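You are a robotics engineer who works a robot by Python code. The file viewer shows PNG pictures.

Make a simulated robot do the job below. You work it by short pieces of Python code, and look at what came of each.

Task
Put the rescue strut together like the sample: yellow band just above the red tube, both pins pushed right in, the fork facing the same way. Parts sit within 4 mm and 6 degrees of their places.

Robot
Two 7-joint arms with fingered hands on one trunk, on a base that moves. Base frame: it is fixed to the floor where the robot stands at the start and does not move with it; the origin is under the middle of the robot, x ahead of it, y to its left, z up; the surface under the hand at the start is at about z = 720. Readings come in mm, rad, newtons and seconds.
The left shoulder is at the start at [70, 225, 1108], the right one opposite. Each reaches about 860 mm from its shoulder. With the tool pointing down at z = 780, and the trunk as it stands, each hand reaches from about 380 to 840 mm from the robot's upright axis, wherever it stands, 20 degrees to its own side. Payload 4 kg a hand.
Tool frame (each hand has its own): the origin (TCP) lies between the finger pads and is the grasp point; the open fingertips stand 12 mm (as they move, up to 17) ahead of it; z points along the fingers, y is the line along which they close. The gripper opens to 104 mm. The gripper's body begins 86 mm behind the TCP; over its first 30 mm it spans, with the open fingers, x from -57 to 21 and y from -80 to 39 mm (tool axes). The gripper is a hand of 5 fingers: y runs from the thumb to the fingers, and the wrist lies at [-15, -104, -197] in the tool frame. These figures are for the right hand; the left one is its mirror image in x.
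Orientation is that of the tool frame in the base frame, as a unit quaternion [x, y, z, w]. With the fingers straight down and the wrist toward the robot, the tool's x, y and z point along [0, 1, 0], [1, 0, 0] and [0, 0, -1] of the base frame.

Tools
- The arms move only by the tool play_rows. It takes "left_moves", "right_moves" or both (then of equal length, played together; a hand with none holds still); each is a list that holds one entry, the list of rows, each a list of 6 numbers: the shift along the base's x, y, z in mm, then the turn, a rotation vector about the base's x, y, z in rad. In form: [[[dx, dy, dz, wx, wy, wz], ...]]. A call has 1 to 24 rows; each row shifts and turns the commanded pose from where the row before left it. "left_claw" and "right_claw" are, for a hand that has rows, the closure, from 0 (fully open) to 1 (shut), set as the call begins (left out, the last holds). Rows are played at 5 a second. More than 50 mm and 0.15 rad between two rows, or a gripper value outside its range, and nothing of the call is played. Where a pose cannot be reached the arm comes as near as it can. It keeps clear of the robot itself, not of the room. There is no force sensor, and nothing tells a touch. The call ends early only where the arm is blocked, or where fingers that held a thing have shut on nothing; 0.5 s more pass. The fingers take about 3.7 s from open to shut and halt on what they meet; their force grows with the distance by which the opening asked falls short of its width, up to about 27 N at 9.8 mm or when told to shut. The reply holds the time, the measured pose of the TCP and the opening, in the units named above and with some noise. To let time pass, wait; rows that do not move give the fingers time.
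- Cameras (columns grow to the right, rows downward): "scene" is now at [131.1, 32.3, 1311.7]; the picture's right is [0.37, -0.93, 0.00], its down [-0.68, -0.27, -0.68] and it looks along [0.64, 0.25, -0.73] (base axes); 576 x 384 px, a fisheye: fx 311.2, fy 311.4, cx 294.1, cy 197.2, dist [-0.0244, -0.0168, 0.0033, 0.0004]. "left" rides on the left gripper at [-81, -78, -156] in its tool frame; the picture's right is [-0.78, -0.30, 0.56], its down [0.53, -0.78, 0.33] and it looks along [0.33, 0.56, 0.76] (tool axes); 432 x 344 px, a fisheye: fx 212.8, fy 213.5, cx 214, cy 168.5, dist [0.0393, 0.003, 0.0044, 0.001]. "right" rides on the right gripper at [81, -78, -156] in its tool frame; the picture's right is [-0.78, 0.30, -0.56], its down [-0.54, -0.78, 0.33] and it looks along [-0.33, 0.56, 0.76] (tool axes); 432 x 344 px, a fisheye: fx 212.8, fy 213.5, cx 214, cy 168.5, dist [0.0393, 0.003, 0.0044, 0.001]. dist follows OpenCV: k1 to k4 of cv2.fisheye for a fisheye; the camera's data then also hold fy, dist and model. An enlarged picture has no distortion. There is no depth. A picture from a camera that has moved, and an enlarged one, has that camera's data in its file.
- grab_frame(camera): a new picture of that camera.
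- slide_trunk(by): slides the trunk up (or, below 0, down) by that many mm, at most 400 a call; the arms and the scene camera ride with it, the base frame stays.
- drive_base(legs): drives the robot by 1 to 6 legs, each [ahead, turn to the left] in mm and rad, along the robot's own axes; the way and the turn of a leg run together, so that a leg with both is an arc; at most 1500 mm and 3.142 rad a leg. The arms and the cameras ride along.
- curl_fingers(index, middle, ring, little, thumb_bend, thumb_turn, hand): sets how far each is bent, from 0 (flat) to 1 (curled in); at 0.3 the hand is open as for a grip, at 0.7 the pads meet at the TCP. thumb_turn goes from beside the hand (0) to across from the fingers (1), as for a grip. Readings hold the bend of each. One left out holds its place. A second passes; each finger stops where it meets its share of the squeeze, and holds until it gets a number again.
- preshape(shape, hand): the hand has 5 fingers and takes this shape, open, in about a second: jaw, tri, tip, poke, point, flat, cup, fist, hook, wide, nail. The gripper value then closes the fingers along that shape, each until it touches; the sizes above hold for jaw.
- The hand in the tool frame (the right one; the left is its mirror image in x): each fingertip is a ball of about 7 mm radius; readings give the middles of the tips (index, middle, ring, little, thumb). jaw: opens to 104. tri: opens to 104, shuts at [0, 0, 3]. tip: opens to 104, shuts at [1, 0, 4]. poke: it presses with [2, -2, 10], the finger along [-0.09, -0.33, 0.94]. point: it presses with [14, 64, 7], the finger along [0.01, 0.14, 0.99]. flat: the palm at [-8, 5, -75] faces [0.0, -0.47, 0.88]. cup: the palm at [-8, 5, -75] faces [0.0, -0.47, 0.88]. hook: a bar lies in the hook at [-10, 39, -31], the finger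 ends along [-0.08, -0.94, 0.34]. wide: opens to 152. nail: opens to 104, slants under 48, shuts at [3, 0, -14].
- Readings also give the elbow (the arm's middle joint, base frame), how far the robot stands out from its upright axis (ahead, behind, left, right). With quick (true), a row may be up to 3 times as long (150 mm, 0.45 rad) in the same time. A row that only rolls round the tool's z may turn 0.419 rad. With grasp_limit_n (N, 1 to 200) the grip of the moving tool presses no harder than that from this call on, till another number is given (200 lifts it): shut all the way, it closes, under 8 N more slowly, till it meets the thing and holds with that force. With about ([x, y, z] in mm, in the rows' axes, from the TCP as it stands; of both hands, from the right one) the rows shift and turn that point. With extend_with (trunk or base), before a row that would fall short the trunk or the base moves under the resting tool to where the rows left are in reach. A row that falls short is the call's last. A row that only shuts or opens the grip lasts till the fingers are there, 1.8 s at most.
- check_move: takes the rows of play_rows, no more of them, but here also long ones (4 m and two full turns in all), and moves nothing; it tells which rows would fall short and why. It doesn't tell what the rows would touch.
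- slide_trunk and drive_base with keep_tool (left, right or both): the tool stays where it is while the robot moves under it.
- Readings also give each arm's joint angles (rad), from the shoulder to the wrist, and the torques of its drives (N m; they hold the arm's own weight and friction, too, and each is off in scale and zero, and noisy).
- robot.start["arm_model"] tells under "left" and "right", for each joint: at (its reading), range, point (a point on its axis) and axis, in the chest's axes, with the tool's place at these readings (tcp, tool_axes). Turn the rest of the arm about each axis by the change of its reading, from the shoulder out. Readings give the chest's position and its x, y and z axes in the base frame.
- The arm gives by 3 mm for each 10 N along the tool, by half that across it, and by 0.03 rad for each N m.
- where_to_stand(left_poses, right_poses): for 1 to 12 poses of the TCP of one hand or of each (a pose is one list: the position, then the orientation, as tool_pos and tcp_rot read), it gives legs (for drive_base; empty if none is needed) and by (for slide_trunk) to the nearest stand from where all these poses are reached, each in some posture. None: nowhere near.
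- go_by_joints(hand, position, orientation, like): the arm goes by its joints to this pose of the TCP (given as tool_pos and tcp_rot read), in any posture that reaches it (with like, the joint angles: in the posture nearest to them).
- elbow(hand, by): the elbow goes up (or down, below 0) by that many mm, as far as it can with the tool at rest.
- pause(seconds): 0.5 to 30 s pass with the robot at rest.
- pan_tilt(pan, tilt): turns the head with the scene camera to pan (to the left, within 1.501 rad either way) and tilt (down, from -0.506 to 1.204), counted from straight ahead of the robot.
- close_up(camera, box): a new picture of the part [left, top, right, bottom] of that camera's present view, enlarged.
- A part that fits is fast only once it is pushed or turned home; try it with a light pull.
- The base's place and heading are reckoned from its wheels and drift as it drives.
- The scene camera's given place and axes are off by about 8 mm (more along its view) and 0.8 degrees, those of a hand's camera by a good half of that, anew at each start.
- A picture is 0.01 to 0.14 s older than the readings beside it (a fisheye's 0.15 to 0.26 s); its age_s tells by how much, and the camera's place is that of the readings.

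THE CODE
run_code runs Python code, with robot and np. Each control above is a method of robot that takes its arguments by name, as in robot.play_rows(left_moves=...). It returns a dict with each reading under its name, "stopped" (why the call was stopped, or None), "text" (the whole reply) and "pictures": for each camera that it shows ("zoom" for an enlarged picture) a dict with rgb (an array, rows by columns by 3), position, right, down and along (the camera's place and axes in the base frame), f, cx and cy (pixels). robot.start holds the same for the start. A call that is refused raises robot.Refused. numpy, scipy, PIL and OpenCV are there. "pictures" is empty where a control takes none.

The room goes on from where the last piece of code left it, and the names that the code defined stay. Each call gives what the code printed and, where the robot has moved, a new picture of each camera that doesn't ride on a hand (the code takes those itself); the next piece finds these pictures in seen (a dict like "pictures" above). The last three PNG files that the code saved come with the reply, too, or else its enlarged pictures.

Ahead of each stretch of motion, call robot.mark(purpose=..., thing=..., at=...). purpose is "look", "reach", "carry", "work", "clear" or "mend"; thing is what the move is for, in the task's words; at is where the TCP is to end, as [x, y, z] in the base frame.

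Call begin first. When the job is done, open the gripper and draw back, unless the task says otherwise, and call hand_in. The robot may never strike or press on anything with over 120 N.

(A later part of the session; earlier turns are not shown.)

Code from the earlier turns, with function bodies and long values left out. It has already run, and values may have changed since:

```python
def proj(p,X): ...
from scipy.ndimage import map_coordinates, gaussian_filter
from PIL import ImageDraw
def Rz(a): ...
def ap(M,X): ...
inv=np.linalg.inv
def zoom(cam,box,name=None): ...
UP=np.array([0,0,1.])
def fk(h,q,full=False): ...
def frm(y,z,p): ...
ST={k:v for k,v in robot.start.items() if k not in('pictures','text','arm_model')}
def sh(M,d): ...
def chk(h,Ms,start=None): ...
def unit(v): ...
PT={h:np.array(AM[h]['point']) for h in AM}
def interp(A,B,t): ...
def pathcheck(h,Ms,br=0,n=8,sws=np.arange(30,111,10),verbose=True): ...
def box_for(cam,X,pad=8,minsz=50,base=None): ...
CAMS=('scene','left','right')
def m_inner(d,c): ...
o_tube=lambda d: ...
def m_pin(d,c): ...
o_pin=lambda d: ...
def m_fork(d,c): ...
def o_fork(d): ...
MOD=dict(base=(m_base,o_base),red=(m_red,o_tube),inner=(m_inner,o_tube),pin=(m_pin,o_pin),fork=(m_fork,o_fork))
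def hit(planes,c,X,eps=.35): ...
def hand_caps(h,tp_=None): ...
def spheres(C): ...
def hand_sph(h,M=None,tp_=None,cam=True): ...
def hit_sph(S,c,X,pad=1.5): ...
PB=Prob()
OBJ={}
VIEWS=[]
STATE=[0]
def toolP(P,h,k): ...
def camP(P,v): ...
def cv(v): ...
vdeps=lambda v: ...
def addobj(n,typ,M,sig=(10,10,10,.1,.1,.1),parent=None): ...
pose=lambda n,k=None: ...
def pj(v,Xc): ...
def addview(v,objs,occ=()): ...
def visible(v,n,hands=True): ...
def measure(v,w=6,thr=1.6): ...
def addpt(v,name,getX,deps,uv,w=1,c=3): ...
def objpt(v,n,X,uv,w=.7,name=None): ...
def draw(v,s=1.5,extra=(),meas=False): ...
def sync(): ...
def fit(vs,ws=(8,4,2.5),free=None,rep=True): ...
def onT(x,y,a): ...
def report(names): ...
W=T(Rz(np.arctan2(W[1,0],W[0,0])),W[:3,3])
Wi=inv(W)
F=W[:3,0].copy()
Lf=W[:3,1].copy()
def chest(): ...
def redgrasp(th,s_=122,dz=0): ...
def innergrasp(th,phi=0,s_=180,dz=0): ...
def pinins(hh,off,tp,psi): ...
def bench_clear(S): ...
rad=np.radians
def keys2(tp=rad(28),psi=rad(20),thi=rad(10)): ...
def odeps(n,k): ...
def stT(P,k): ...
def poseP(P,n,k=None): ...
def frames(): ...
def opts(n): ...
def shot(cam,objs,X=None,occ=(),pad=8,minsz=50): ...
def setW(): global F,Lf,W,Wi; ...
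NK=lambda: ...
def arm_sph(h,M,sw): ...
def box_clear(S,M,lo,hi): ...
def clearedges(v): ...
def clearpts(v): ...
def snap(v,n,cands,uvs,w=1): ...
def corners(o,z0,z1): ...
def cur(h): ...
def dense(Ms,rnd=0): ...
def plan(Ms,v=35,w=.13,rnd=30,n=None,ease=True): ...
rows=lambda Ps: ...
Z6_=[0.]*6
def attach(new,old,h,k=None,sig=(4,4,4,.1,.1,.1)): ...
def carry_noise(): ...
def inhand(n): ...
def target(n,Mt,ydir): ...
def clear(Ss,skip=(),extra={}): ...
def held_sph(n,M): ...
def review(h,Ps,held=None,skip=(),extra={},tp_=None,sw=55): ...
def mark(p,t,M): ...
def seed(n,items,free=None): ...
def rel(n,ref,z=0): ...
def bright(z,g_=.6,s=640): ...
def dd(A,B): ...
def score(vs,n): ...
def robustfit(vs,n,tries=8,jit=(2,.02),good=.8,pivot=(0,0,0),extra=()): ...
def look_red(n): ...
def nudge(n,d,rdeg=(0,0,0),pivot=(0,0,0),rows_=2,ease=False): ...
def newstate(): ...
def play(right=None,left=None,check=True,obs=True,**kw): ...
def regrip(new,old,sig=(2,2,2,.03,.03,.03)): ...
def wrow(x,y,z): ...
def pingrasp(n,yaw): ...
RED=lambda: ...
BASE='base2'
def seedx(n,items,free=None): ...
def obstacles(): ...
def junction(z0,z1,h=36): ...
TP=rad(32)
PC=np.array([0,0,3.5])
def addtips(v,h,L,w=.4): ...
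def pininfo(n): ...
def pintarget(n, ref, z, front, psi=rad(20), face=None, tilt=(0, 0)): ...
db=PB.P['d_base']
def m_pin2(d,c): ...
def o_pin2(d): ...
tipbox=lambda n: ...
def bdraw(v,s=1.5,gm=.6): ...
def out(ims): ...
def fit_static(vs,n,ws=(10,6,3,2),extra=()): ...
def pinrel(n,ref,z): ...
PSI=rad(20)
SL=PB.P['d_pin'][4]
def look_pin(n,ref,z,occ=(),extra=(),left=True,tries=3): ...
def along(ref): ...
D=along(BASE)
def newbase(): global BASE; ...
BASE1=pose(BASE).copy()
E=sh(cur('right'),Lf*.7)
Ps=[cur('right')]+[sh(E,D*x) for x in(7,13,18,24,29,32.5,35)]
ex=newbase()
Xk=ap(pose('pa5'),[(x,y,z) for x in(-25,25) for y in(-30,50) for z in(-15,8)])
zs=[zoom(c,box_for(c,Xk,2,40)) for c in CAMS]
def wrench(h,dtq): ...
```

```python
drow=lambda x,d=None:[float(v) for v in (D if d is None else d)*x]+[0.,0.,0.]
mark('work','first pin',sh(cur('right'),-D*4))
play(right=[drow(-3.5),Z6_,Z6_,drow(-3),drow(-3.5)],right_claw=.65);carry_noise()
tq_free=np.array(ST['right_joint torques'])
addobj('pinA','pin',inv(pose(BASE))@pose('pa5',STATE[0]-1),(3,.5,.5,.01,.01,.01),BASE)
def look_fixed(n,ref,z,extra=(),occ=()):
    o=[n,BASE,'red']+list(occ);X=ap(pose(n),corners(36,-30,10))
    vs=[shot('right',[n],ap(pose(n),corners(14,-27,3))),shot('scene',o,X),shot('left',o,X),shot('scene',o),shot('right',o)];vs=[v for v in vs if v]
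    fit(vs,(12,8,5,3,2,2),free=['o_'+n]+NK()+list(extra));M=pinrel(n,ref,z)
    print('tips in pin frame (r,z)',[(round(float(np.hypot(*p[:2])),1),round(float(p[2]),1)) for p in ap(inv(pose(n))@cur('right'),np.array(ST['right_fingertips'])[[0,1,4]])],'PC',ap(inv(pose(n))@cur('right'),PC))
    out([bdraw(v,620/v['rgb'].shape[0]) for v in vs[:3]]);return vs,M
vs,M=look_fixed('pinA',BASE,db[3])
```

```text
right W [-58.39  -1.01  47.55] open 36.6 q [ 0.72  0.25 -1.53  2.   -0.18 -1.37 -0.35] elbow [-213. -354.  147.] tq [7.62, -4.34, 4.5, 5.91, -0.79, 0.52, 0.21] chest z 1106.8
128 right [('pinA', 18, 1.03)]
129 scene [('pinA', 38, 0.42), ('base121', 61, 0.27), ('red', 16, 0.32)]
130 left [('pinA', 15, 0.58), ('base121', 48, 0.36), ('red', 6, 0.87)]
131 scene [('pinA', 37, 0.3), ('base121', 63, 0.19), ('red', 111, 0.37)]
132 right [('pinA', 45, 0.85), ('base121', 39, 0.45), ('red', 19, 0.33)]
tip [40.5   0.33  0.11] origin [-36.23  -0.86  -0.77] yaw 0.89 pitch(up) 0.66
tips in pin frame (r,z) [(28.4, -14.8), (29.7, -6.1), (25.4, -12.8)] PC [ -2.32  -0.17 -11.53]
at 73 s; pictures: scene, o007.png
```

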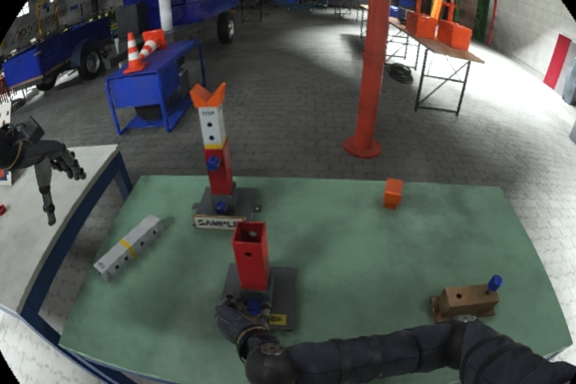

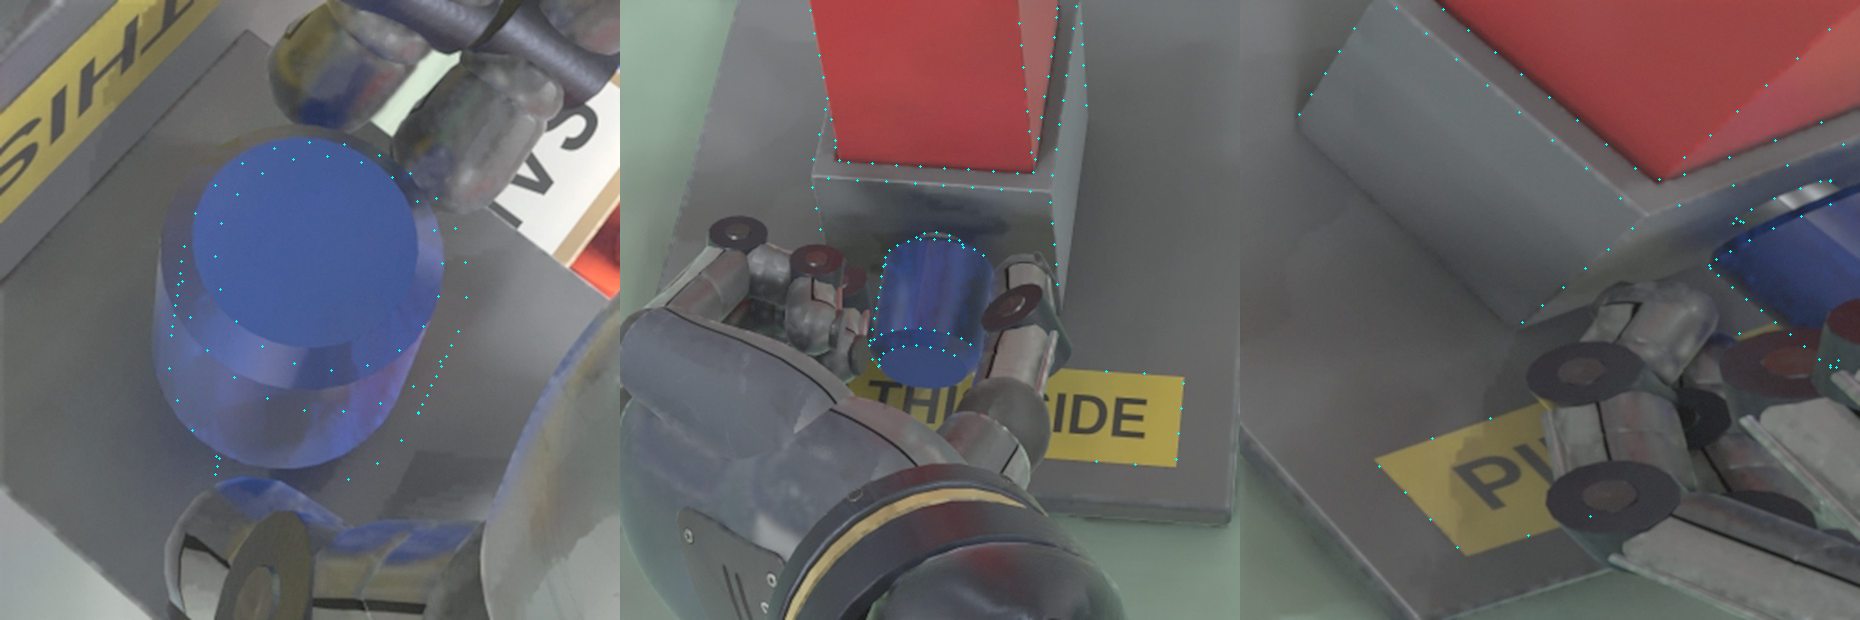

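```python
from scipy.ndimage import sobel
def coarse(vs,free,R=28,only=None):
    for v in vs:
        if 'gx' not in v:
            im=gaussian_filter(255*(v['rgb'].astype(np.float32)/255)**.7,(1.3,1.3,0));v['gy'],v['gx']=np.gradient(im,axis=(0,1))
        H,Wd=v['rgb'].shape[:2];sft=np.array([(a,b) for a in range(-R,R+1,2) for b in range(-R,R+1,2)])
        groups={}
        for n in v['objs']:
            if only and n not in only: continue
            PB.blocks.pop((v['id'],n),None);groups.setdefault(OBJ[n]['parent'] if OBJ[n]['parent'] in('left','right') else 'w',[]).append(n)
        for ns in groups.values():
            vis=[visible(v,n) for n in ns];uv=np.vstack([x[1] for x in vis]);nr=np.vstack([x[2] for x in vis])
            if len(uv)<25: continue
            Q=np.round(uv[None]+sft[:,None]).astype(int);x=np.clip(Q[...,0],0,Wd-1);y=np.clip(Q[...,1],0,H-1)
            gn=np.linalg.norm(v['gx'][y,x]*nr[None,:,0,None]+v['gy'][y,x]*nr[None,:,1,None],axis=2);gt=np.linalg.norm(v['gx'][y,x]*nr[None,:,1,None]-v['gy'][y,x]*nr[None,:,0,None],axis=2)
            b=sft[np.tanh(np.maximum(gn-gt,0)/2.5).mean(1).argmax()]
            for n,(idx,u_,n_) in zip(ns,vis):
                typ=OBJ[n]['typ'];A=inv(camP(PB.P,v))@pose(n,v['k']);S=MOD[typ][0](PB.P['d_'+typ],inv(A)[:3,3])[idx,:3]
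                fn=lambda P,v=v,n=n,S=S,m=u_+b,n_=n_:((pj(v,ap(inv(camP(P,v))@poseP(P,n,v['k']),S))-m)*n_).sum(1)
                PB.blocks[v['id'],n]=(vdeps(v)+odeps(n,v['k']),fn,.15,6)
    PB.solve(free,it=5)
def look_fixed(n,ref,z,extra=(),occ=(),vs=None):
    o=[n,BASE,'red']+list(occ);X=ap(pose(n),corners(36,-30,10))
    vs=vs or [shot('right',[n],ap(pose(n),corners(14,-27,3))),shot('scene',o,X),shot('left',o,X),shot('scene',o),shot('right',o)];vs=[v for v in vs if v]
    fr=['o_'+n]+NK()+list(extra);coarse(vs,fr);fit(vs,(6,4,3,2,2),free=fr);M=pinrel(n,ref,z)
    print('tips in pin frame (r,z)',[(round(float(np.hypot(*p[:2])),1),round(float(p[2]),1)) for p in ap(inv(pose(n))@cur('right'),np.array(ST['right_fingertips'])[[0,1,4]])],'PC',ap(inv(pose(n))@cur('right'),PC))
    out([bdraw(v,620/v['rgb'].shape[0]) for v in vs[:3]]);return vs,M
vs,M=look_fixed('pinA',BASE,db[3],vs=vs);report(NK())
```

```text
128 right [('pinA', 69, 0.18)]
129 scene [('pinA', 38, 0.35), ('base121', 61, 0.28), ('red', 16, 0.31)]
130 left [('pinA', 15, 0.63), ('base121', 47, 0.37), ('red', 6, 0.64)]
131 scene [('pinA', 37, 0.25), ('base121', 63, 0.18), ('red', 111, 0.36)]
132 right [('pinA', 63, 0.32), ('base121', 48, 0.17), ('red', 17, 0.22)]
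tip [40.75  0.37  0.51] origin [-35.97  -0.81  -1.03] yaw 0.88 pitch(up) 1.15
tips in pin frame (r,z) [(26.5, -15.4), (29.4, -6.6), (27.1, -13.1)] PC [ -2.74  -3.2  -11.98]
n_scene_22 (array([0.35, 0.24, 0.18]), array([-0.01,  0.08,  0.09])) sd [0.66 0.66 0.69 0.   0.   0.  ]
n_left_22 (array([-0.23,  0.99, -0.53]), array([-0.06, -0.04,  0.05])) sd [0.78 0.73 0.84 0.   0.   0.  ]
n_right_22 (array([ 0.15, -0.83, -1.32]), array([-0.03,  0.07, -0.03])) sd [0.18 0.18 0.37 0.   0.   0.  ]
at 73 s; pictures: o008.png
```

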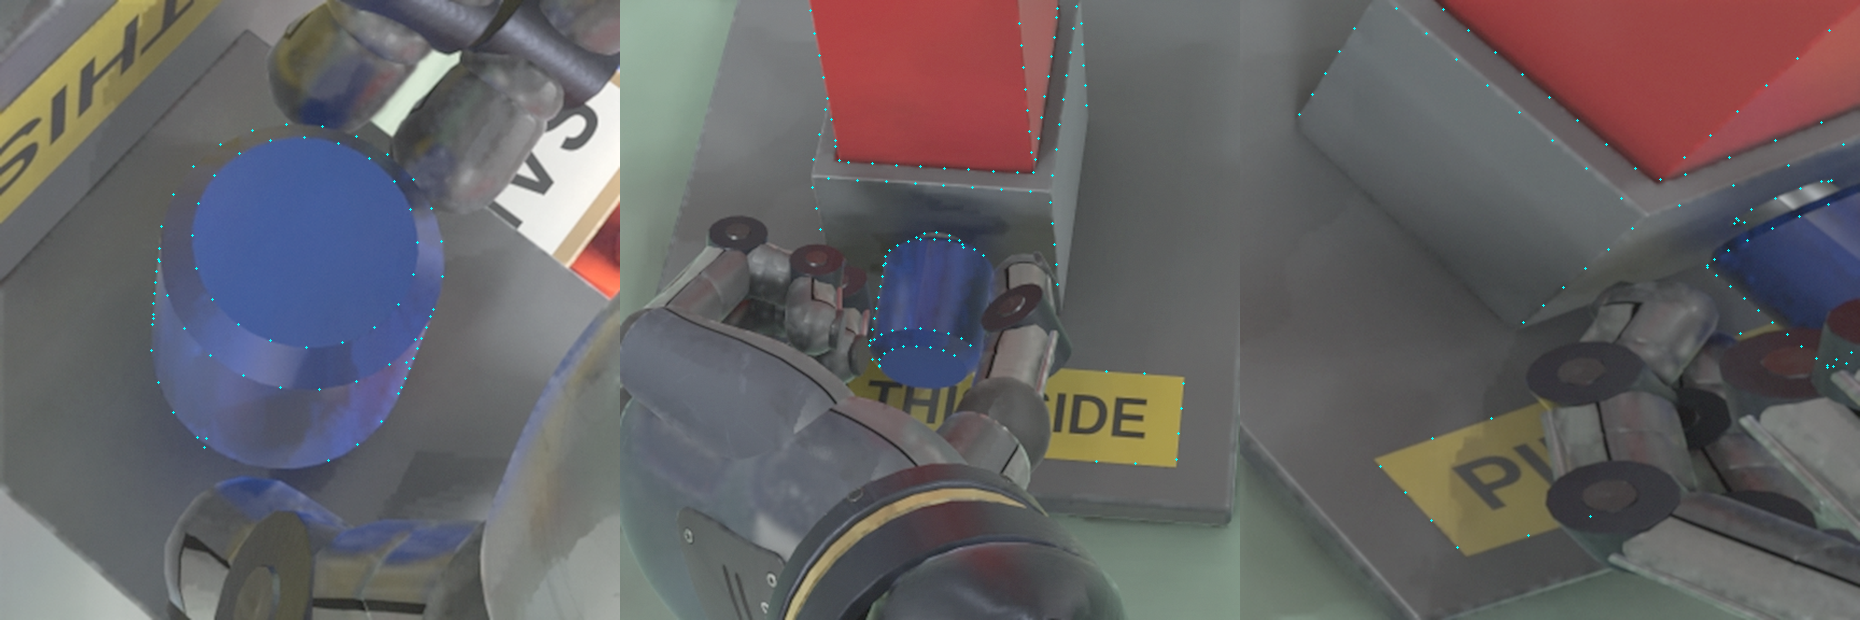

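```python
H5=inv(toolP(PB.P,'right',21))@pose('pa5',21)
want=ap(H5,[0,0,-9]);e=ap(pose('pinA'),[0,0,-16])-ap(cur('right'),want);print(W[:3,:3].T@e)
play(right=[drow(1,e)]+[Z6_]*6,right_claw=1,obs=False);tq0=np.array(ST['right_joint torques'])
play(right=[drow(3),drow(3),drow(2.5)]);carry_noise();print(wrench('right',np.array(ST['right_joint torques'])-tq0))
regrip('pinA2','pinA',(3,.5,.5,.01,.01,.01));PB.P['o_pinA2'][0]=-1.2
vs,M=look_fixed('pinA2',BASE,db[3]);report(NK())
```

```text
[-3.4   0.69 -1.9 ]
right W [-61.82   0.13  47.35] open 15.9 q [ 0.72  0.24 -1.54  2.   -0.2  -1.38 -0.34] elbow [-214. -355.  146.] tq [7.69, -3.95, 4.72, 5.04, -0.56, 0.29, 0.17] chest z 1106.8
right W [-57.78   1.45  49.95] open 15.0 q [ 0.72  0.25 -1.53  1.99 -0.18 -1.36 -0.35] elbow [-212. -354.  147.] tq [9.27, -1.55, 6.11, 2.1, -0.84, -0.06, 0.08] chest z 1107.3
[ 8.78  0.22 -3.33 -0.08  0.32  0.07]
133 right [('pinA2', 62, 0.38)]
134 scene [('pinA2', 29, 0.45), ('base121', 54, 0.35), ('red', 17, 0.27)]
135 left [('pinA2', 3, 0.17), ('base121', 46, 0.28), ('red', 8, 0.3)]
136 scene [('pinA2', 29, 0.32), ('base121', 61, 0.41), ('red', 109, 0.47)]
137 right [('pinA2', 57, 0.25), ('base121', 62, 0.32), ('red', 21, 0.38)]
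tip [43.45 -0.33 -0.19] origin [-33.29  -0.56  -0.96] yaw 0.17 pitch(up) 0.58
tips in pin frame (r,z) [(19.4, -19.3), (20.4, -11.0), (17.3, -15.6)] PC [ -3.43  -1.59 -15.21]
n_scene_23 (array([0.47, 0.22, 0.26]), array([-0.08,  0.05,  0.04])) sd [0.68 0.74 0.74 0.   0.   0.  ]
n_left_23 (array([-0.36,  0.66, -0.32]), array([-0.07, -0.04, -0.  ])) sd [0.77 0.68 0.83 0.   0.   0.  ]
n_right_23 (array([ 2.67,  0.47, -1.41]), array([-0.02,  0.  , -0.05])) sd [0.21 0.21 0.42 0.   0.   0.  ]
at 76 s; pictures: scene, o009.png
```

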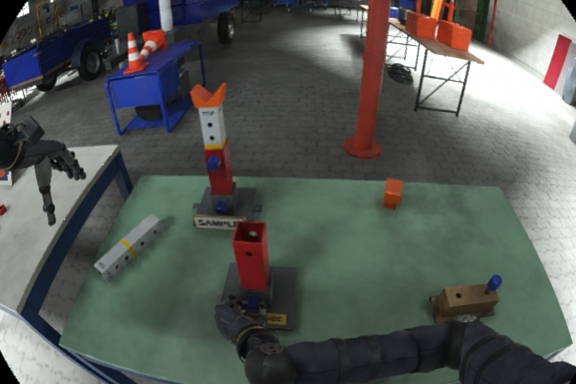

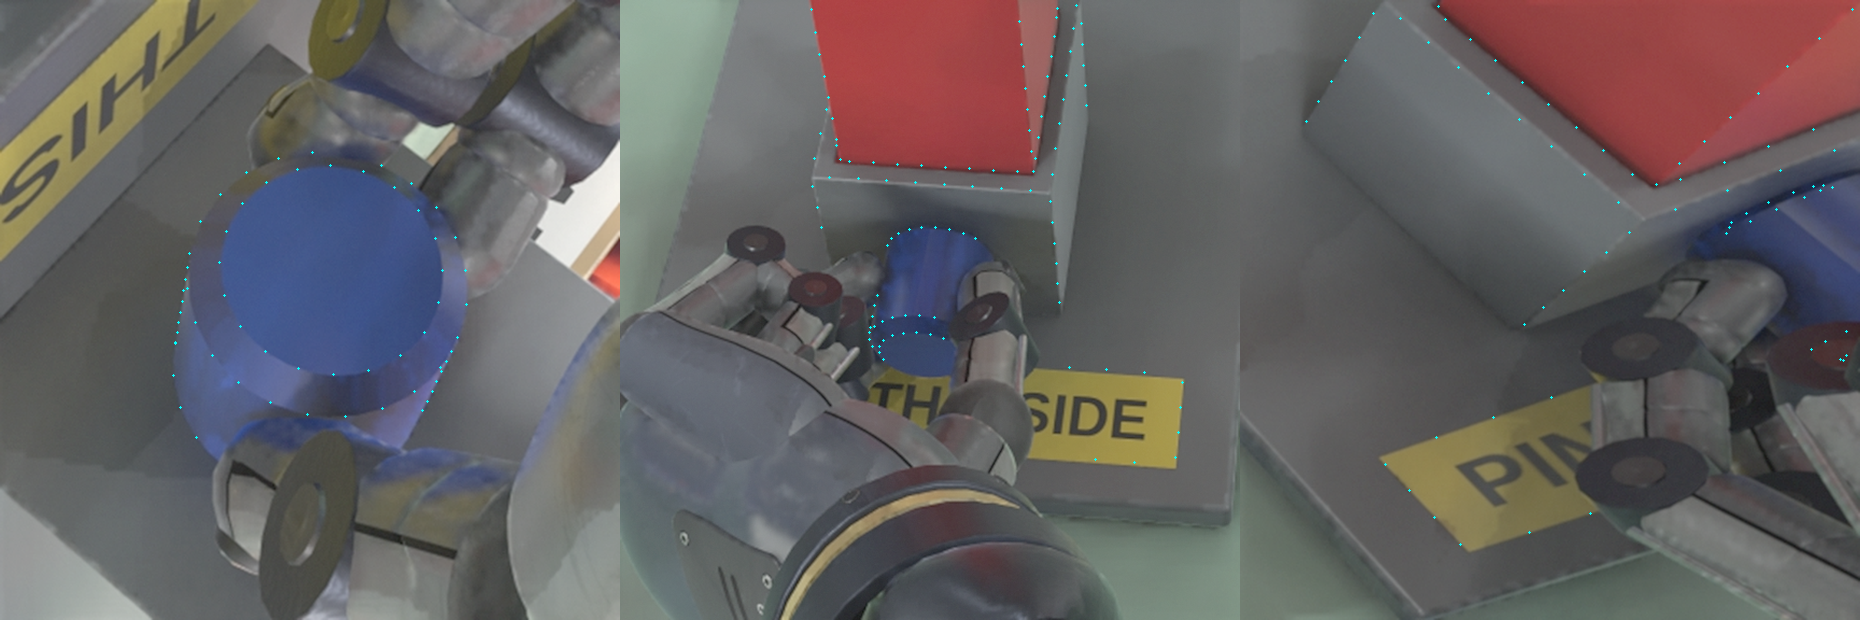

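```python
play(right=[drow(-4),drow(-4)]);carry_noise();print(wrench('right',np.array(ST['right_joint torques'])-tq0))
regrip('pinA3','pinA2',(3,.5,.5,.01,.01,.01))
vs,M=look_fixed('pinA3',BASE,db[3]);report(NK())
```

```text
right W [-58.87   0.93  47.35] open 15.6 q [ 0.72  0.25 -1.53  2.   -0.19 -1.37 -0.35] elbow [-215. -358.  147.] tq [6.59, -2.24, 3.81, 4.82, 0.03, 0.09, 0.44] chest z 1106.8
[-1.28 -4.77 -2.2   0.67  0.06  0.62]
138 right [('pinA3', 65, 0.22)]
139 scene [('pinA3', 33, 0.21), ('base121', 60, 0.31), ('red', 18, 0.32)]
140 left [('pinA3', 6, 0.3), ('base121', 48, 0.46), ('red', 7, 0.12)]
141 scene [('pinA3', 33, 0.22), ('base121', 61, 0.26), ('red', 111, 0.32)]
142 right [('pinA3', 58, 0.31), ('base121', 52, 0.23), ('red', 23, 0.27)]
tip [44.03 -0.51 -0.33] origin [-32.71  -0.38  -1.1 ] yaw -0.10 pitch(up) 0.58
tips in pin frame (r,z) [(18.5, -17.6), (19.2, -11.7), (17.7, -16.7)] PC [ -2.89  -1.69 -16.43]
n_scene_24 (array([0.41, 0.45, 0.29]), array([0.01, 0.07, 0.09])) sd [0.66 0.65 0.69 0.   0.   0.  ]
n_left_24 (array([-0.32,  1.28, -0.56]), array([-0.1 , -0.06, -0.03])) sd [0.79 0.71 0.87 0.   0.   0.  ]
n_right_24 (array([2.85, 0.49, 0.7 ]), array([-0.01,  0.03, -0.04])) sd [0.2  0.2  0.39 0.   0.   0.  ]
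at 76 s; pictures: scene, o010.png
```

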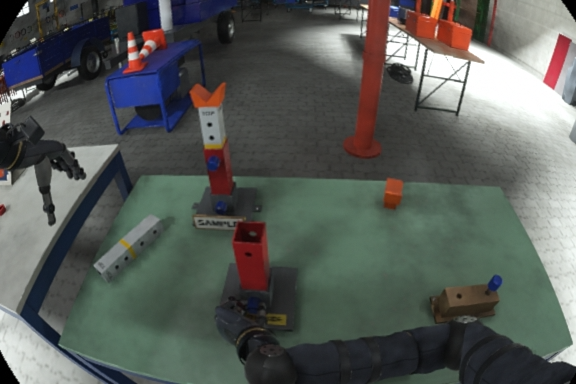

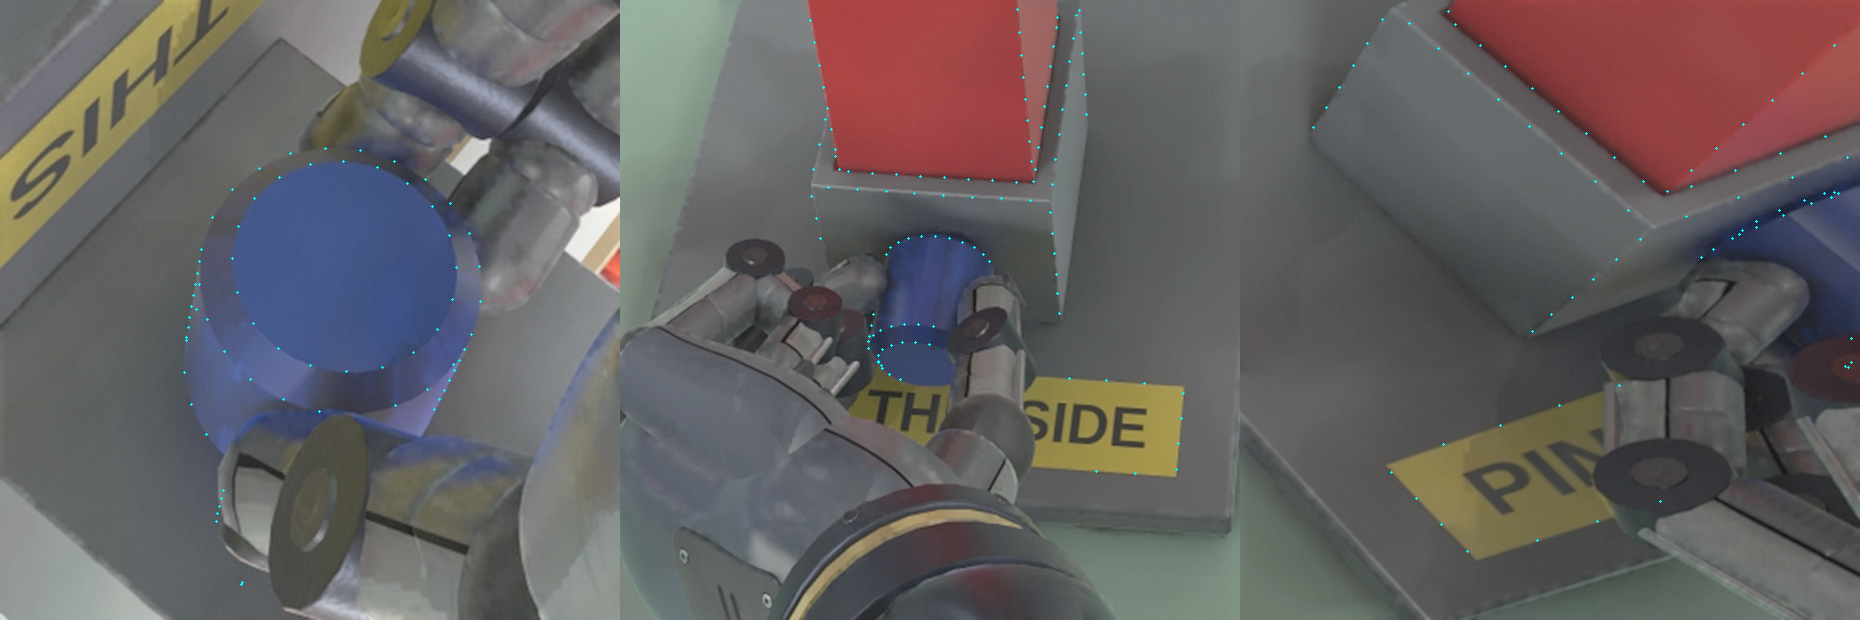

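```python
play(right=[drow(-4)]);carry_noise();print(wrench('right',np.array(ST['right_joint torques'])-tq0))
regrip('pinA4','pinA3',(3,.5,.5,.01,.01,.01))
vs,M=look_fixed('pinA4',BASE,db[3]);report(NK())
```

```text
right W [-63.74   0.73  47.55] open 15.2 q [ 0.71  0.24 -1.54  2.01 -0.2  -1.38 -0.35] elbow [-215. -355.  146.] tq [6.42, -3.87, 3.66, 5.4, -0.33, 0.07, 0.37] chest z 1106.8
[-3.81 -1.1  -1.21  0.17 -0.45 -0.22]
143 right [('pinA4', 65, 0.18)]
144 scene [('pinA4', 34, 0.15), ('base121', 65, 0.3), ('red', 18, 0.33)]
145 left [('pinA4', 3, 0.6), ('base121', 45, 0.59), ('red', 8, 0.21)]
146 scene [('pinA4', 34, 0.31), ('base121', 66, 0.23), ('red', 110, 0.34)]
147 right [('pinA4', 53, 0.36), ('base121', 55, 0.24), ('red', 21, 0.37)]
tip [41.73 -0.68 -0.29] origin [-35.02  -0.56  -1.04] yaw -0.09 pitch(up) 0.56
tips in pin frame (r,z) [(17.0, -17.7), (19.3, -12.6), (18.3, -17.5)] PC [ -2.51  -1.21 -17.05]
n_scene_25 (array([0.4 , 0.31, 0.01]), array([0.  , 0.08, 0.11])) sd [0.66 0.65 0.69 0.   0.   0.  ]
n_left_25 (array([-0.75,  1.11,  0.75]), array([-0.13, -0.03, -0.11])) sd [0.79 0.71 0.89 0.   0.   0.  ]
n_right_25 (array([1.18, 0.93, 2.03]), array([-0.02,  0.02, -0.02])) sd [0.19 0.2  0.39 0.   0.   0.  ]
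at 77 s; pictures: scene, o011.png
```

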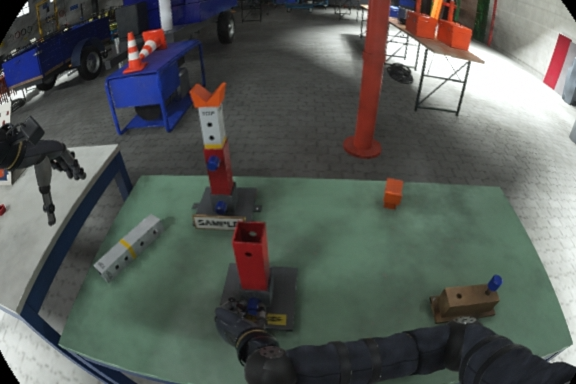

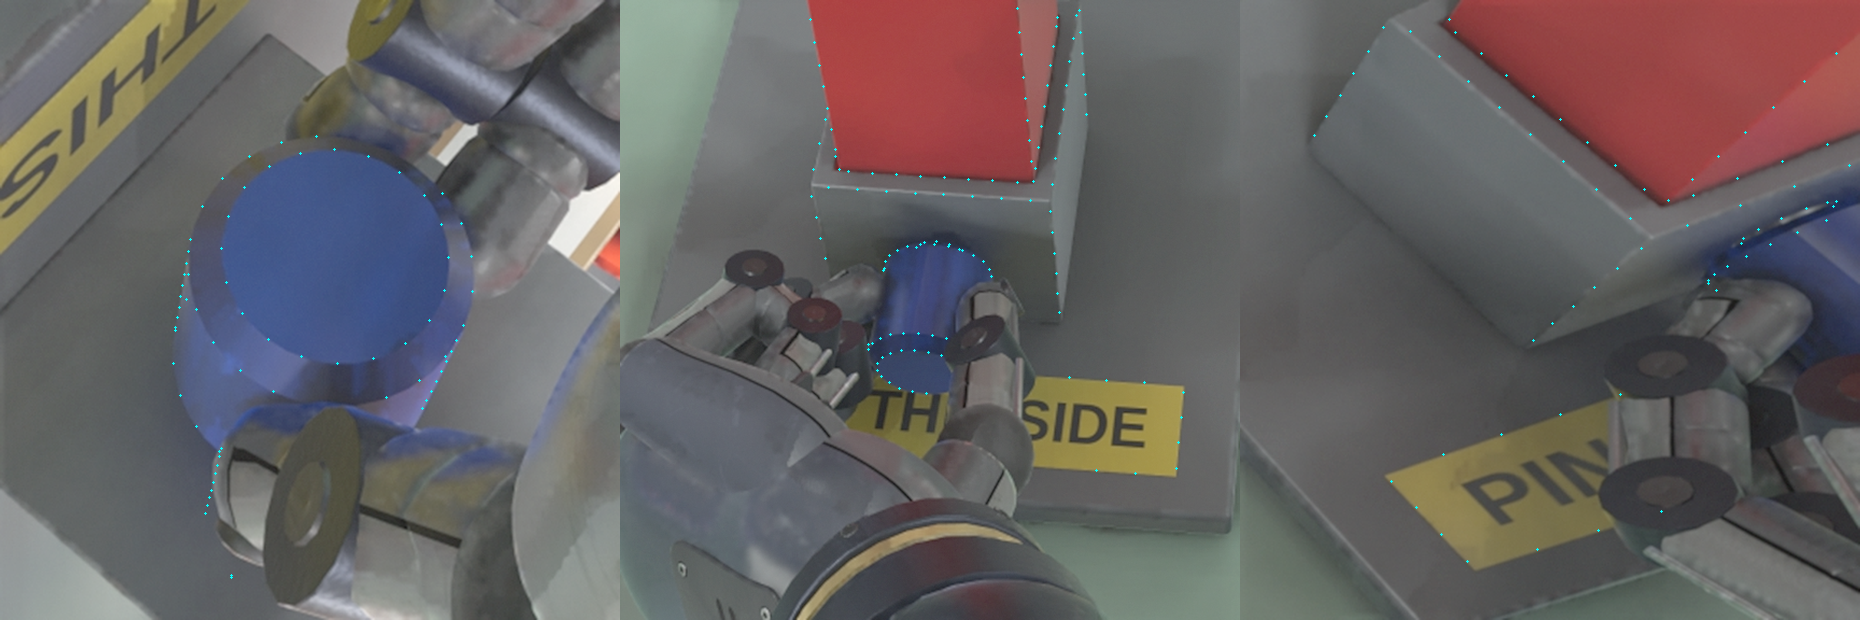

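```python
play(right=[drow(5),drow(5),drow(4),drow(2)]);carry_noise();print(wrench('right',np.array(ST['right_joint torques'])-tq0))
regrip('pinA5','pinA3',(3,.5,.5,.01,.01,.01));BASE1=pose(BASE).copy();ex=newbase();OBJ['pinA5']['parent']=BASE
vs,M=look_fixed('pinA5',BASE,db[3],extra=ex);report(NK());print('base moved',dd(BASE1,pose(BASE)))
```

```text
right W [-57.23   1.98  48.95] open 14.8 q [ 0.72  0.25 -1.52  1.99 -0.18 -1.36 -0.35] elbow [-213. -353.  146.] tq [12.16, 0.23, 8.25, 1.53, -1.94, -0.16, -0.1] chest z 1107.1
[14.24 -3.69 -1.1   0.42  0.37  0.74]
148 right [('pinA5', 61, 0.2)]
149 scene [('pinA5', 27, 0.25), ('base126', 62, 0.23), ('red', 18, 0.2)]
150 left [('pinA5', 12, 0.48), ('base126', 45, 0.43), ('red', 7, 0.34)]
151 scene [('pinA5', 29, 0.33), ('base126', 61, 0.15), ('red', 110, 0.24)]
152 right [('pinA5', 55, 0.32), ('base126', 62, 0.24), ('red', 22, 0.18)]
tip [44.26 -0.49 -0.8 ] origin [-32.48  -0.46  -1.18] yaw -0.02 pitch(up) 0.28
tips in pin frame (r,z) [(18.3, -17.5), (19.7, -11.1), (17.5, -12.8)] PC [ -3.38  -1.12 -14.47]
n_scene_26 (array([ 0.09, -0.09, -0.07]), array([-0.04,  0.08,  0.07])) sd [0.98 0.92 0.79 0.   0.   0.  ]
n_left_26 (array([-0.18,  0.13,  0.72]), array([ 0.02,  0.02, -0.08])) sd [0.9  0.89 0.89 0.   0.   0.  ]
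n_right_26 (array([1.49, 0.64, 0.66]), array([-0.02,  0.02, -0.04])) sd [0.46 0.71 0.72 0.   0.   0.  ]
base moved [-0.08  0.33  0.07  0.02 -0.04 -0.05]
at 78 s; pictures: scene, o012.png
```

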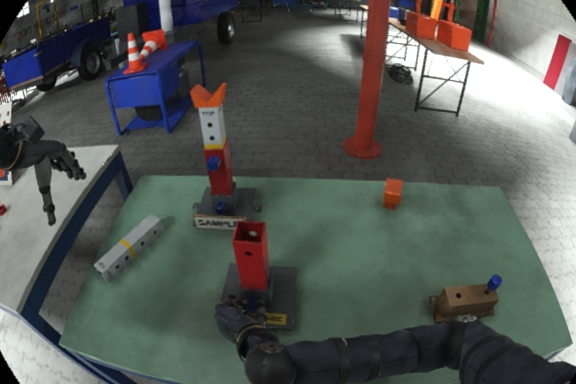

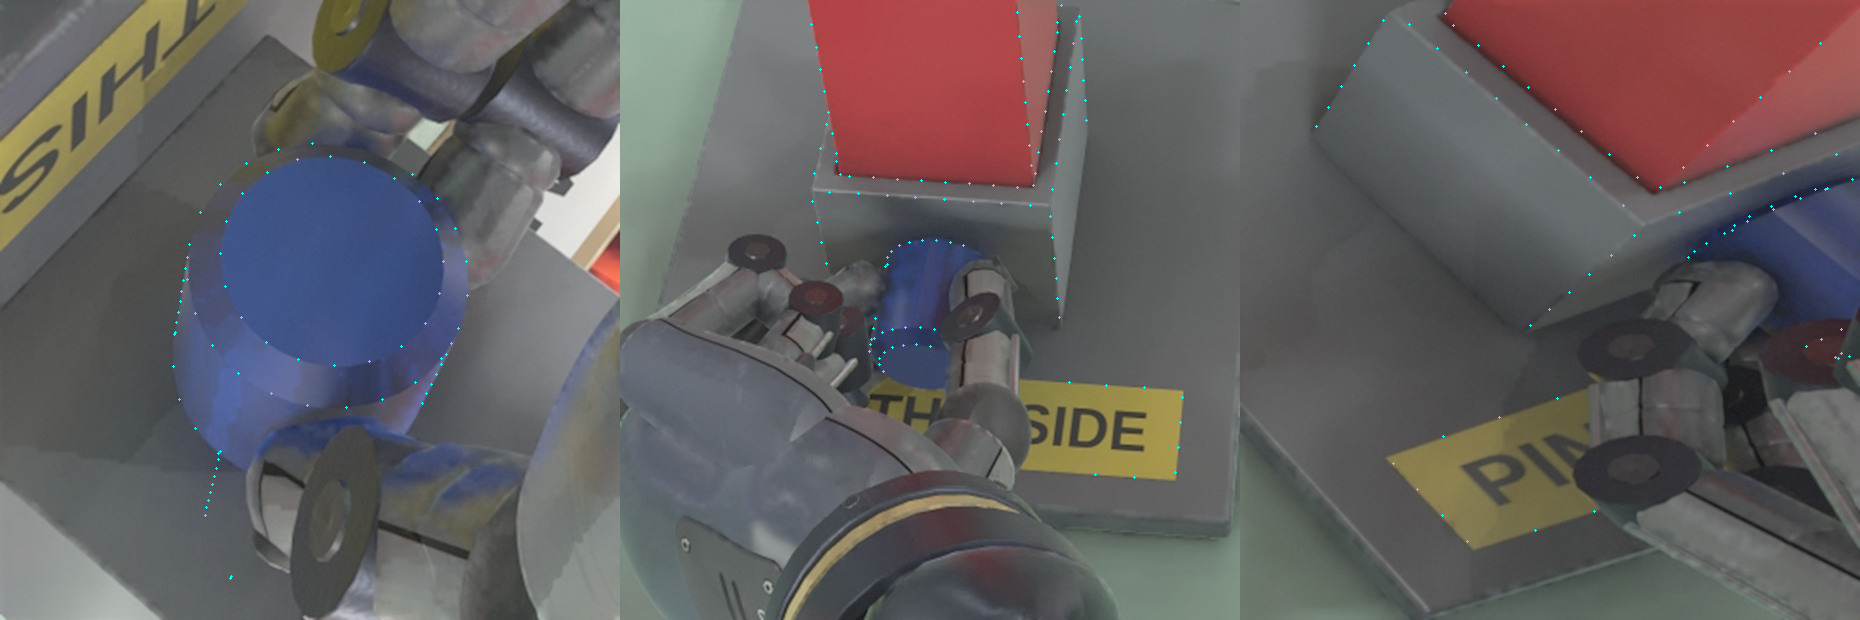

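```python
zb1=zoom('left',[130,90,230,330]);zb2=zoom('scene',[0,100,150,320]);zb3=zoom('scene',[0,105,60,160])
bedge=[(ap(W,[x,538-.085*(x+195),130]),ap(W,[x+100,538-.085*(x+295),130])) for x in range(-200,400,100)]
for z in(zb1,zb2,zb3): z['k']=STATE[0]
def ov(z,segs,sph=None,s=1.3):
    im=bright(z,.7,int(z['rgb'].shape[0]*s));d=ImageDraw.Draw(im);c=cv(z)
    for a,b in segs: d.line([tuple(q) for q in proj(c,[a,b])*s],fill='red')
    for X in ([] if sph is None else sph):
        n=unit(X[:3]-c['position']);a=unit(np.cross(n,[1,0.1,0]));b=np.cross(n,a);t=np.linspace(0,2*np.pi,30)
        d.line([tuple(q) for q in proj(c,X[:3]+X[3]*(np.outer(np.cos(t),a)+np.outer(np.sin(t),b)))*s],fill='cyan')
    return im
out([ov(zb1,bedge,s=1.5),ov(zb2,bedge,s=1.1),ov(zb3,[],[np.r_[ap(cur('left'),[-85,-85,-165]),24],np.r_[ap(cur('left'),[-81,-78,-156]),2]],s=1.1)])
for thd,ph in((5,0),(8,3),(12,0),(12,4),(16,6)):
    G=innergrasp(rad(thd),rad(ph),168,-4);print(thd,ph,round(bench_clear(hand_sph('left',G))),[round(bench_clear(arm_sph('left',G,rad(s_)))) for s_ in(20,40,60,80)],pathcheck('left',[inv(chest())@G]*2,n=1,verbose=False)[0],chk('left',[sh(G,UP*70),G],cur('left'))['text'].split('\n')[0])
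```

```text
Traceback (most recent call last):
  File "code76", line 14, in <module>
    G=innergrasp(rad(thd),rad(ph),168,-4);print(thd,ph,round(bench_clear(hand_sph('left',G))),[round(bench_clear(arm_sph('left',G,rad(s_)))) for s_ in(20,40,60,80)],pathcheck('left',[inv(chest())@G]*2,n=1,verbose=False)[0],chk('left',[sh(G,UP*70),G],cur('left'))['text'].split('\n')[0])
                                                                                                     ~~~~~~~~~~~^^^^^^^^^^^^^^^^^^^^^^^^^^^
  File "code29", line 8, in bench_clear
    p=ap(Wi,S[:,:3]);d=np.c_[-200-p[:,0],(538-.085*(p[:,0]+195))-p[:,1],p[:,2]-130]
            ~^^^^^^
TypeError: 'NoneType' object is not subscriptable
at 78 s; pictures: o013.png
```

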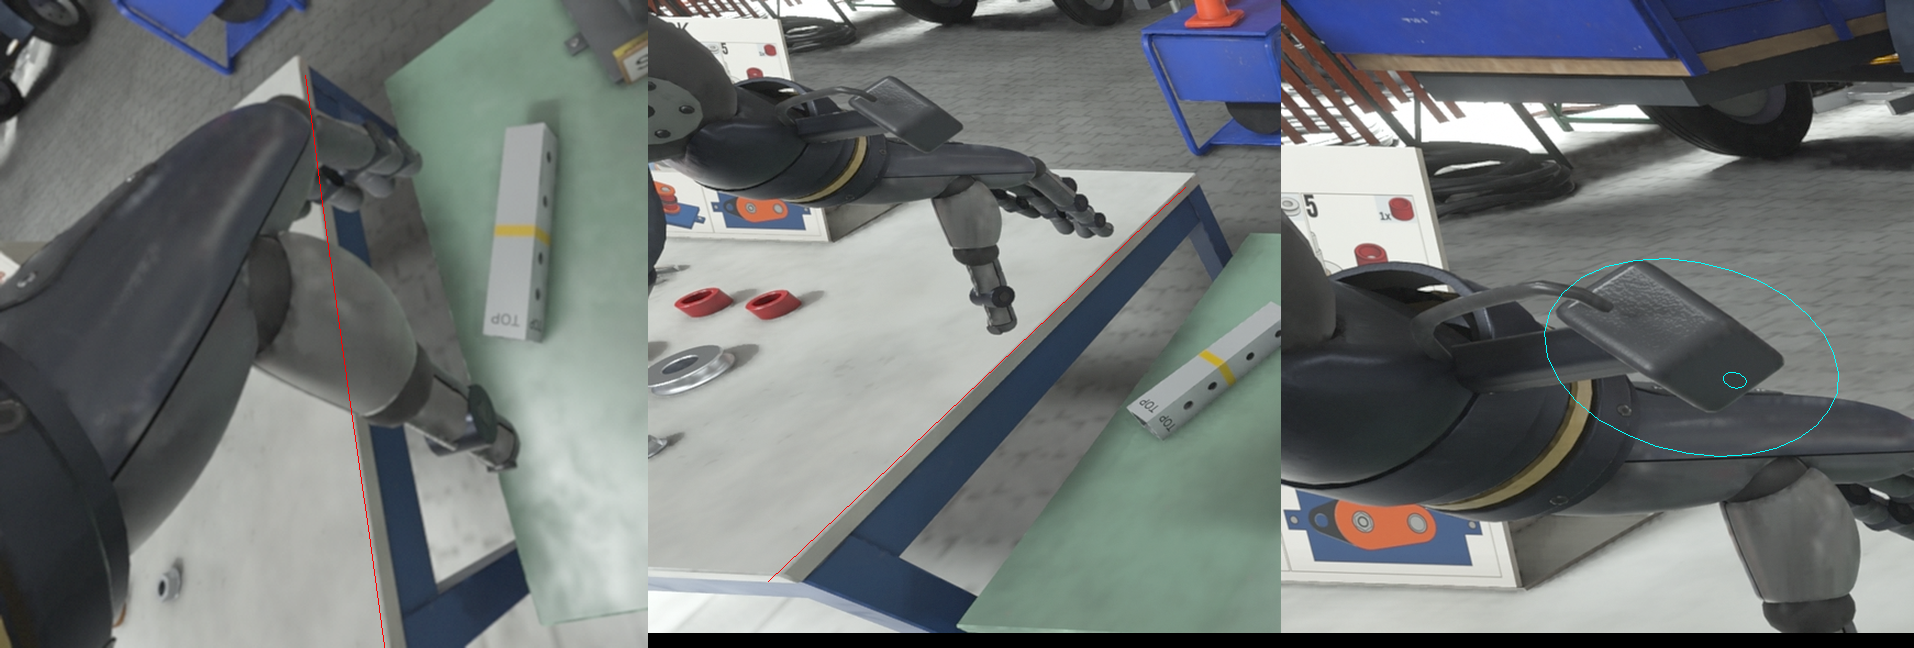

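```python
for z0 in(168,180,195):
  for thd,ph in((8,3),(12,0),(12,5),(16,6),(16,9)):
    G=innergrasp(rad(thd),rad(ph),z0,-4);w=ap(inv(chest())@G,[15,-104.4,-197.3]);dist=np.linalg.norm(w-PT['left'][1])
    if arm_sph('left',G,1) is None: print(z0,thd,ph,'no',dist);continue
    print(z0,thd,ph,round(dist),'hand',round(bench_clear(hand_sph('left',G))),'arm',[round(bench_clear(arm_sph('left',G,rad(s_)))) for s_ in(20,40,60,80)],pathcheck('left',[inv(chest())@G]*2,n=1,verbose=False,sws=[50])[0][0],chk('left',[sh(G,UP*70),G],cur('left'))['text'].split('\n')[0][:150])
```

```text
168 8 3 638 hand 25 arm [58, 58, 58, 58] [ 1.13  0.58 -0.65  0.31  1.29 -1.82 -2.54] every row is in reach
168 12 0 no 642.8456288543579
168 12 5 626 hand 20 arm [59, 59, 59, 59] [ 0.99  0.67 -0.57  0.57  1.34 -1.8  -2.47] every row is in reach
168 16 6 617 hand 13 arm [57, 57, 57, 57] [ 0.92  0.71 -0.52  0.68  1.38 -1.77 -2.47] every row is in reach
168 16 9 607 hand 20 arm [66, 66, 66, 66] [ 0.87  0.73 -0.49  0.78  1.35 -1.74 -2.42] every row is in reach
180 8 3 633 hand 22 arm [55, 55, 55, 55] [ 1.05  0.64 -0.61  0.45  1.3  -1.84 -2.49] every row is in reach
180 12 0 638 hand 7 arm [43, 43, 43, 43] [ 1.09  0.63 -0.62  0.34  1.36 -1.84 -2.59] every row is in reach
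180 12 5 620 hand 18 arm [57, 57, 57, 57] [ 0.94  0.7  -0.53  0.64  1.34 -1.81 -2.45] every row is in reach
180 16 6 612 hand 10 arm [55, 55, 55, 55] [ 0.87  0.73 -0.48  0.73  1.38 -1.78 -2.46] every row is in reach
180 16 9 601 hand 17 arm [63, 63, 63, 63] [ 0.82  0.75 -0.45  0.83  1.35 -1.76 -2.41] every row is in reach
195 8 3 626 hand 20 arm [52, 52, 52, 52] [ 0.98  0.69 -0.55  0.56  1.31 -1.87 -2.45] every row is in reach
195 12 0 631 hand 6 arm [41, 41, 41, 41] [ 1.    0.69 -0.56  0.48  1.37 -1.87 -2.54] every row is in reach
195 12 5 614 hand 15 arm [54, 54, 54, 54] [ 0.89  0.73 -0.49  0.71  1.34 -1.83 -2.43] every row is in reach
195 16 6 606 hand 7 arm [52, 52, 52, 52] [ 0.82  0.76 -0.43  0.79  1.38 -1.8  -2.44] every row is in reach
195 16 9 595 hand 13 arm [60, 60, 60, 60] [ 0.77  0.78 -0.4   0.89  1.35 -1.77 -2.41] every row is in reach
at 78 s; pictures: scene
```

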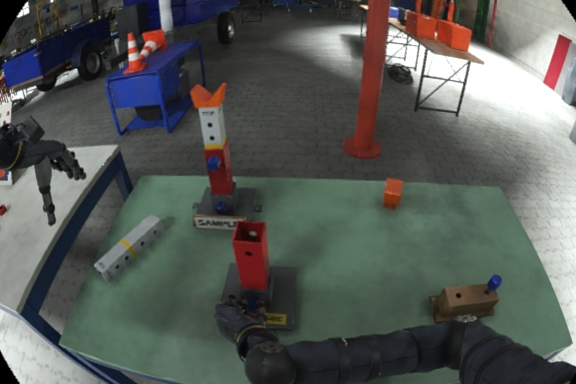

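```python
mark('clear','first pin',sh(cur('right'),-D*45+UP*35))
play(right=[drow(-4),drow(-3.5),Z6_,drow(-3)],right_claw=.35);carry_noise()
regrip('pinA6','pinA5',(3,.5,.5,.01,.01,.01));vs,M=look_fixed('pinA6',BASE,db[3]);PINA='pinA6'
_ob2=obstacles
def obstacles():
    o=_ob2();o.pop('p2');o['pinA']=(pose(PINA),(-14,-14,-27),(14,14,3));return o
def pingrasp(n,yaw,z=-15.5):
    M=pose(n);d=M[:3,2];y=Rz(yaw)@F;y=unit(y-d*(y@d));l=np.cross(-d,y)
    G=frm(y,l*np.sin(TP)+d*np.cos(TP),[0,0,0]);G[:3,3]=ap(M,[0,0,z])-G[:3,:3]@PC;return G
TP=rad(35)
GR=pingrasp('p1',rad(22));A=cur('right');b=sh(A,-D*38+UP*20-Lf*4);top=sh(GR,UP*55+Lf*10);mid=sh(interp(b,top,.45),F*30+UP*35)
PR=plan([A,b,sh(b,UP*25-Lf*45),mid,top,GR],v=42,w=.145,rnd=25)
GL=innergrasp(rad(13),rad(5),168,-1);AL=cur('left')
PL=plan([AL,sh(GL,UP*70-F*12),sh(GL,UP*8)],rnd=35,n=len(PR)-1)
tpr=np.array(ST['right_fingertips']);tpl=np.array(ST['left_fingertips']);tpl[:,1]*=.72
review('right',PR,tp_=tpr,sw=45);review('left',PL,tp_=tpl,sw=40)
print(max(np.linalg.norm(r[3:]) for r in rows(PR)+rows(PL)),max(np.linalg.norm(r[:3]) for r in rows(PR)+rows(PL)))
```

```text
right W [-59.72   0.21  47.95] open 64.4 q [ 0.71  0.25 -1.53  2.   -0.19 -1.37 -0.35] elbow [-213. -354.  144.] tq [7.87, -4.45, 4.5, 5.65, -0.64, 0.47, 0.14] chest z 1107.1
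153 right [('pinA6', 74, 0.24)]
154 scene [('pinA6', 62, 0.5), ('base126', 56, 0.18), ('red', 18, 0.24)]
155 left [('pinA6', 19, 0.21), ('base126', 40, 0.61), ('red', 7, 0.15)]
156 scene [('pinA6', 63, 0.29), ('base126', 58, 0.29), ('red', 107, 0.24)]
157 right [('pinA6', 66, 0.33), ('base126', 39, 0.14), ('red', 14, 0.14)]
tip [44.16 -0.14 -0.93] origin [-32.58  -0.6   -1.17] yaw 0.34 pitch(up) 0.18
tips in pin frame (r,z) [(42.7, -19.8), (43.0, -11.4), (40.3, -17.1)] PC [ -1.54  -0.35 -16.51]
19 rows
hand {'table': [13, 25, 48, 65, 76, 87, 98, 109, 119, 127, 129, 130, 132, 134, 137, 140, 142, 132, 102, 87], 'plate': [1, 13, 36, 53, 64, 75, 90, 110, 133, 159, 187, 217, 249, 282, 316, 350, 385, 416, 416, 415], 'socket': [10, 29, 41, 35, 36, 55, 78, 104, 133, 164, 198, 234, 269, 305, 342, 378, 415, 449, 454, 455], 'p1': [433, 441, 426, 388, 359, 331, 304, 277, 250, 223, 191, 159, 128, 99, 72, 49, 39, 29, 12, 13], 'rack': [351, 357, 333, 298, 270, 244, 218, 194, 171, 148, 122, 99, 82, 75, 77, 80, 83, 73, 43, 29], 'red': [19, 36, 47, 38, 37, 48, 68, 91, 117, 147, 184, 222, 259, 297, 336, 374, 411, 448, 457, 460], 'pinA': [12, 15, 15, 24, 44, 69, 96, 125, 155, 186, 219, 254, 289, 325, 361, 397, 434, 468, 471, 472]}
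arm {}
every row is in reach
19 rows
hand {'table': [305, 297, 283, 269, 255, 241, 228, 214, 200, 187, 173, 159, 144, 130, 116, 101, 81, 50, 24, 12], 'inner': [265, 258, 244, 231, 218, 205, 189, 174, 159, 144, 131, 117, 104, 91, 78, 64, 47, 20, 10, 11], 'bench': [250, 245, 237, 230, 215, 200, 185, 171, 157, 145, 133, 123, 113, 104, 97, 92, 87, 63, 39, 27]}
arm {}
every row is in reach
0.14468808519848714 40.407272132601015
at 79 s; pictures: scene, o014.png
```

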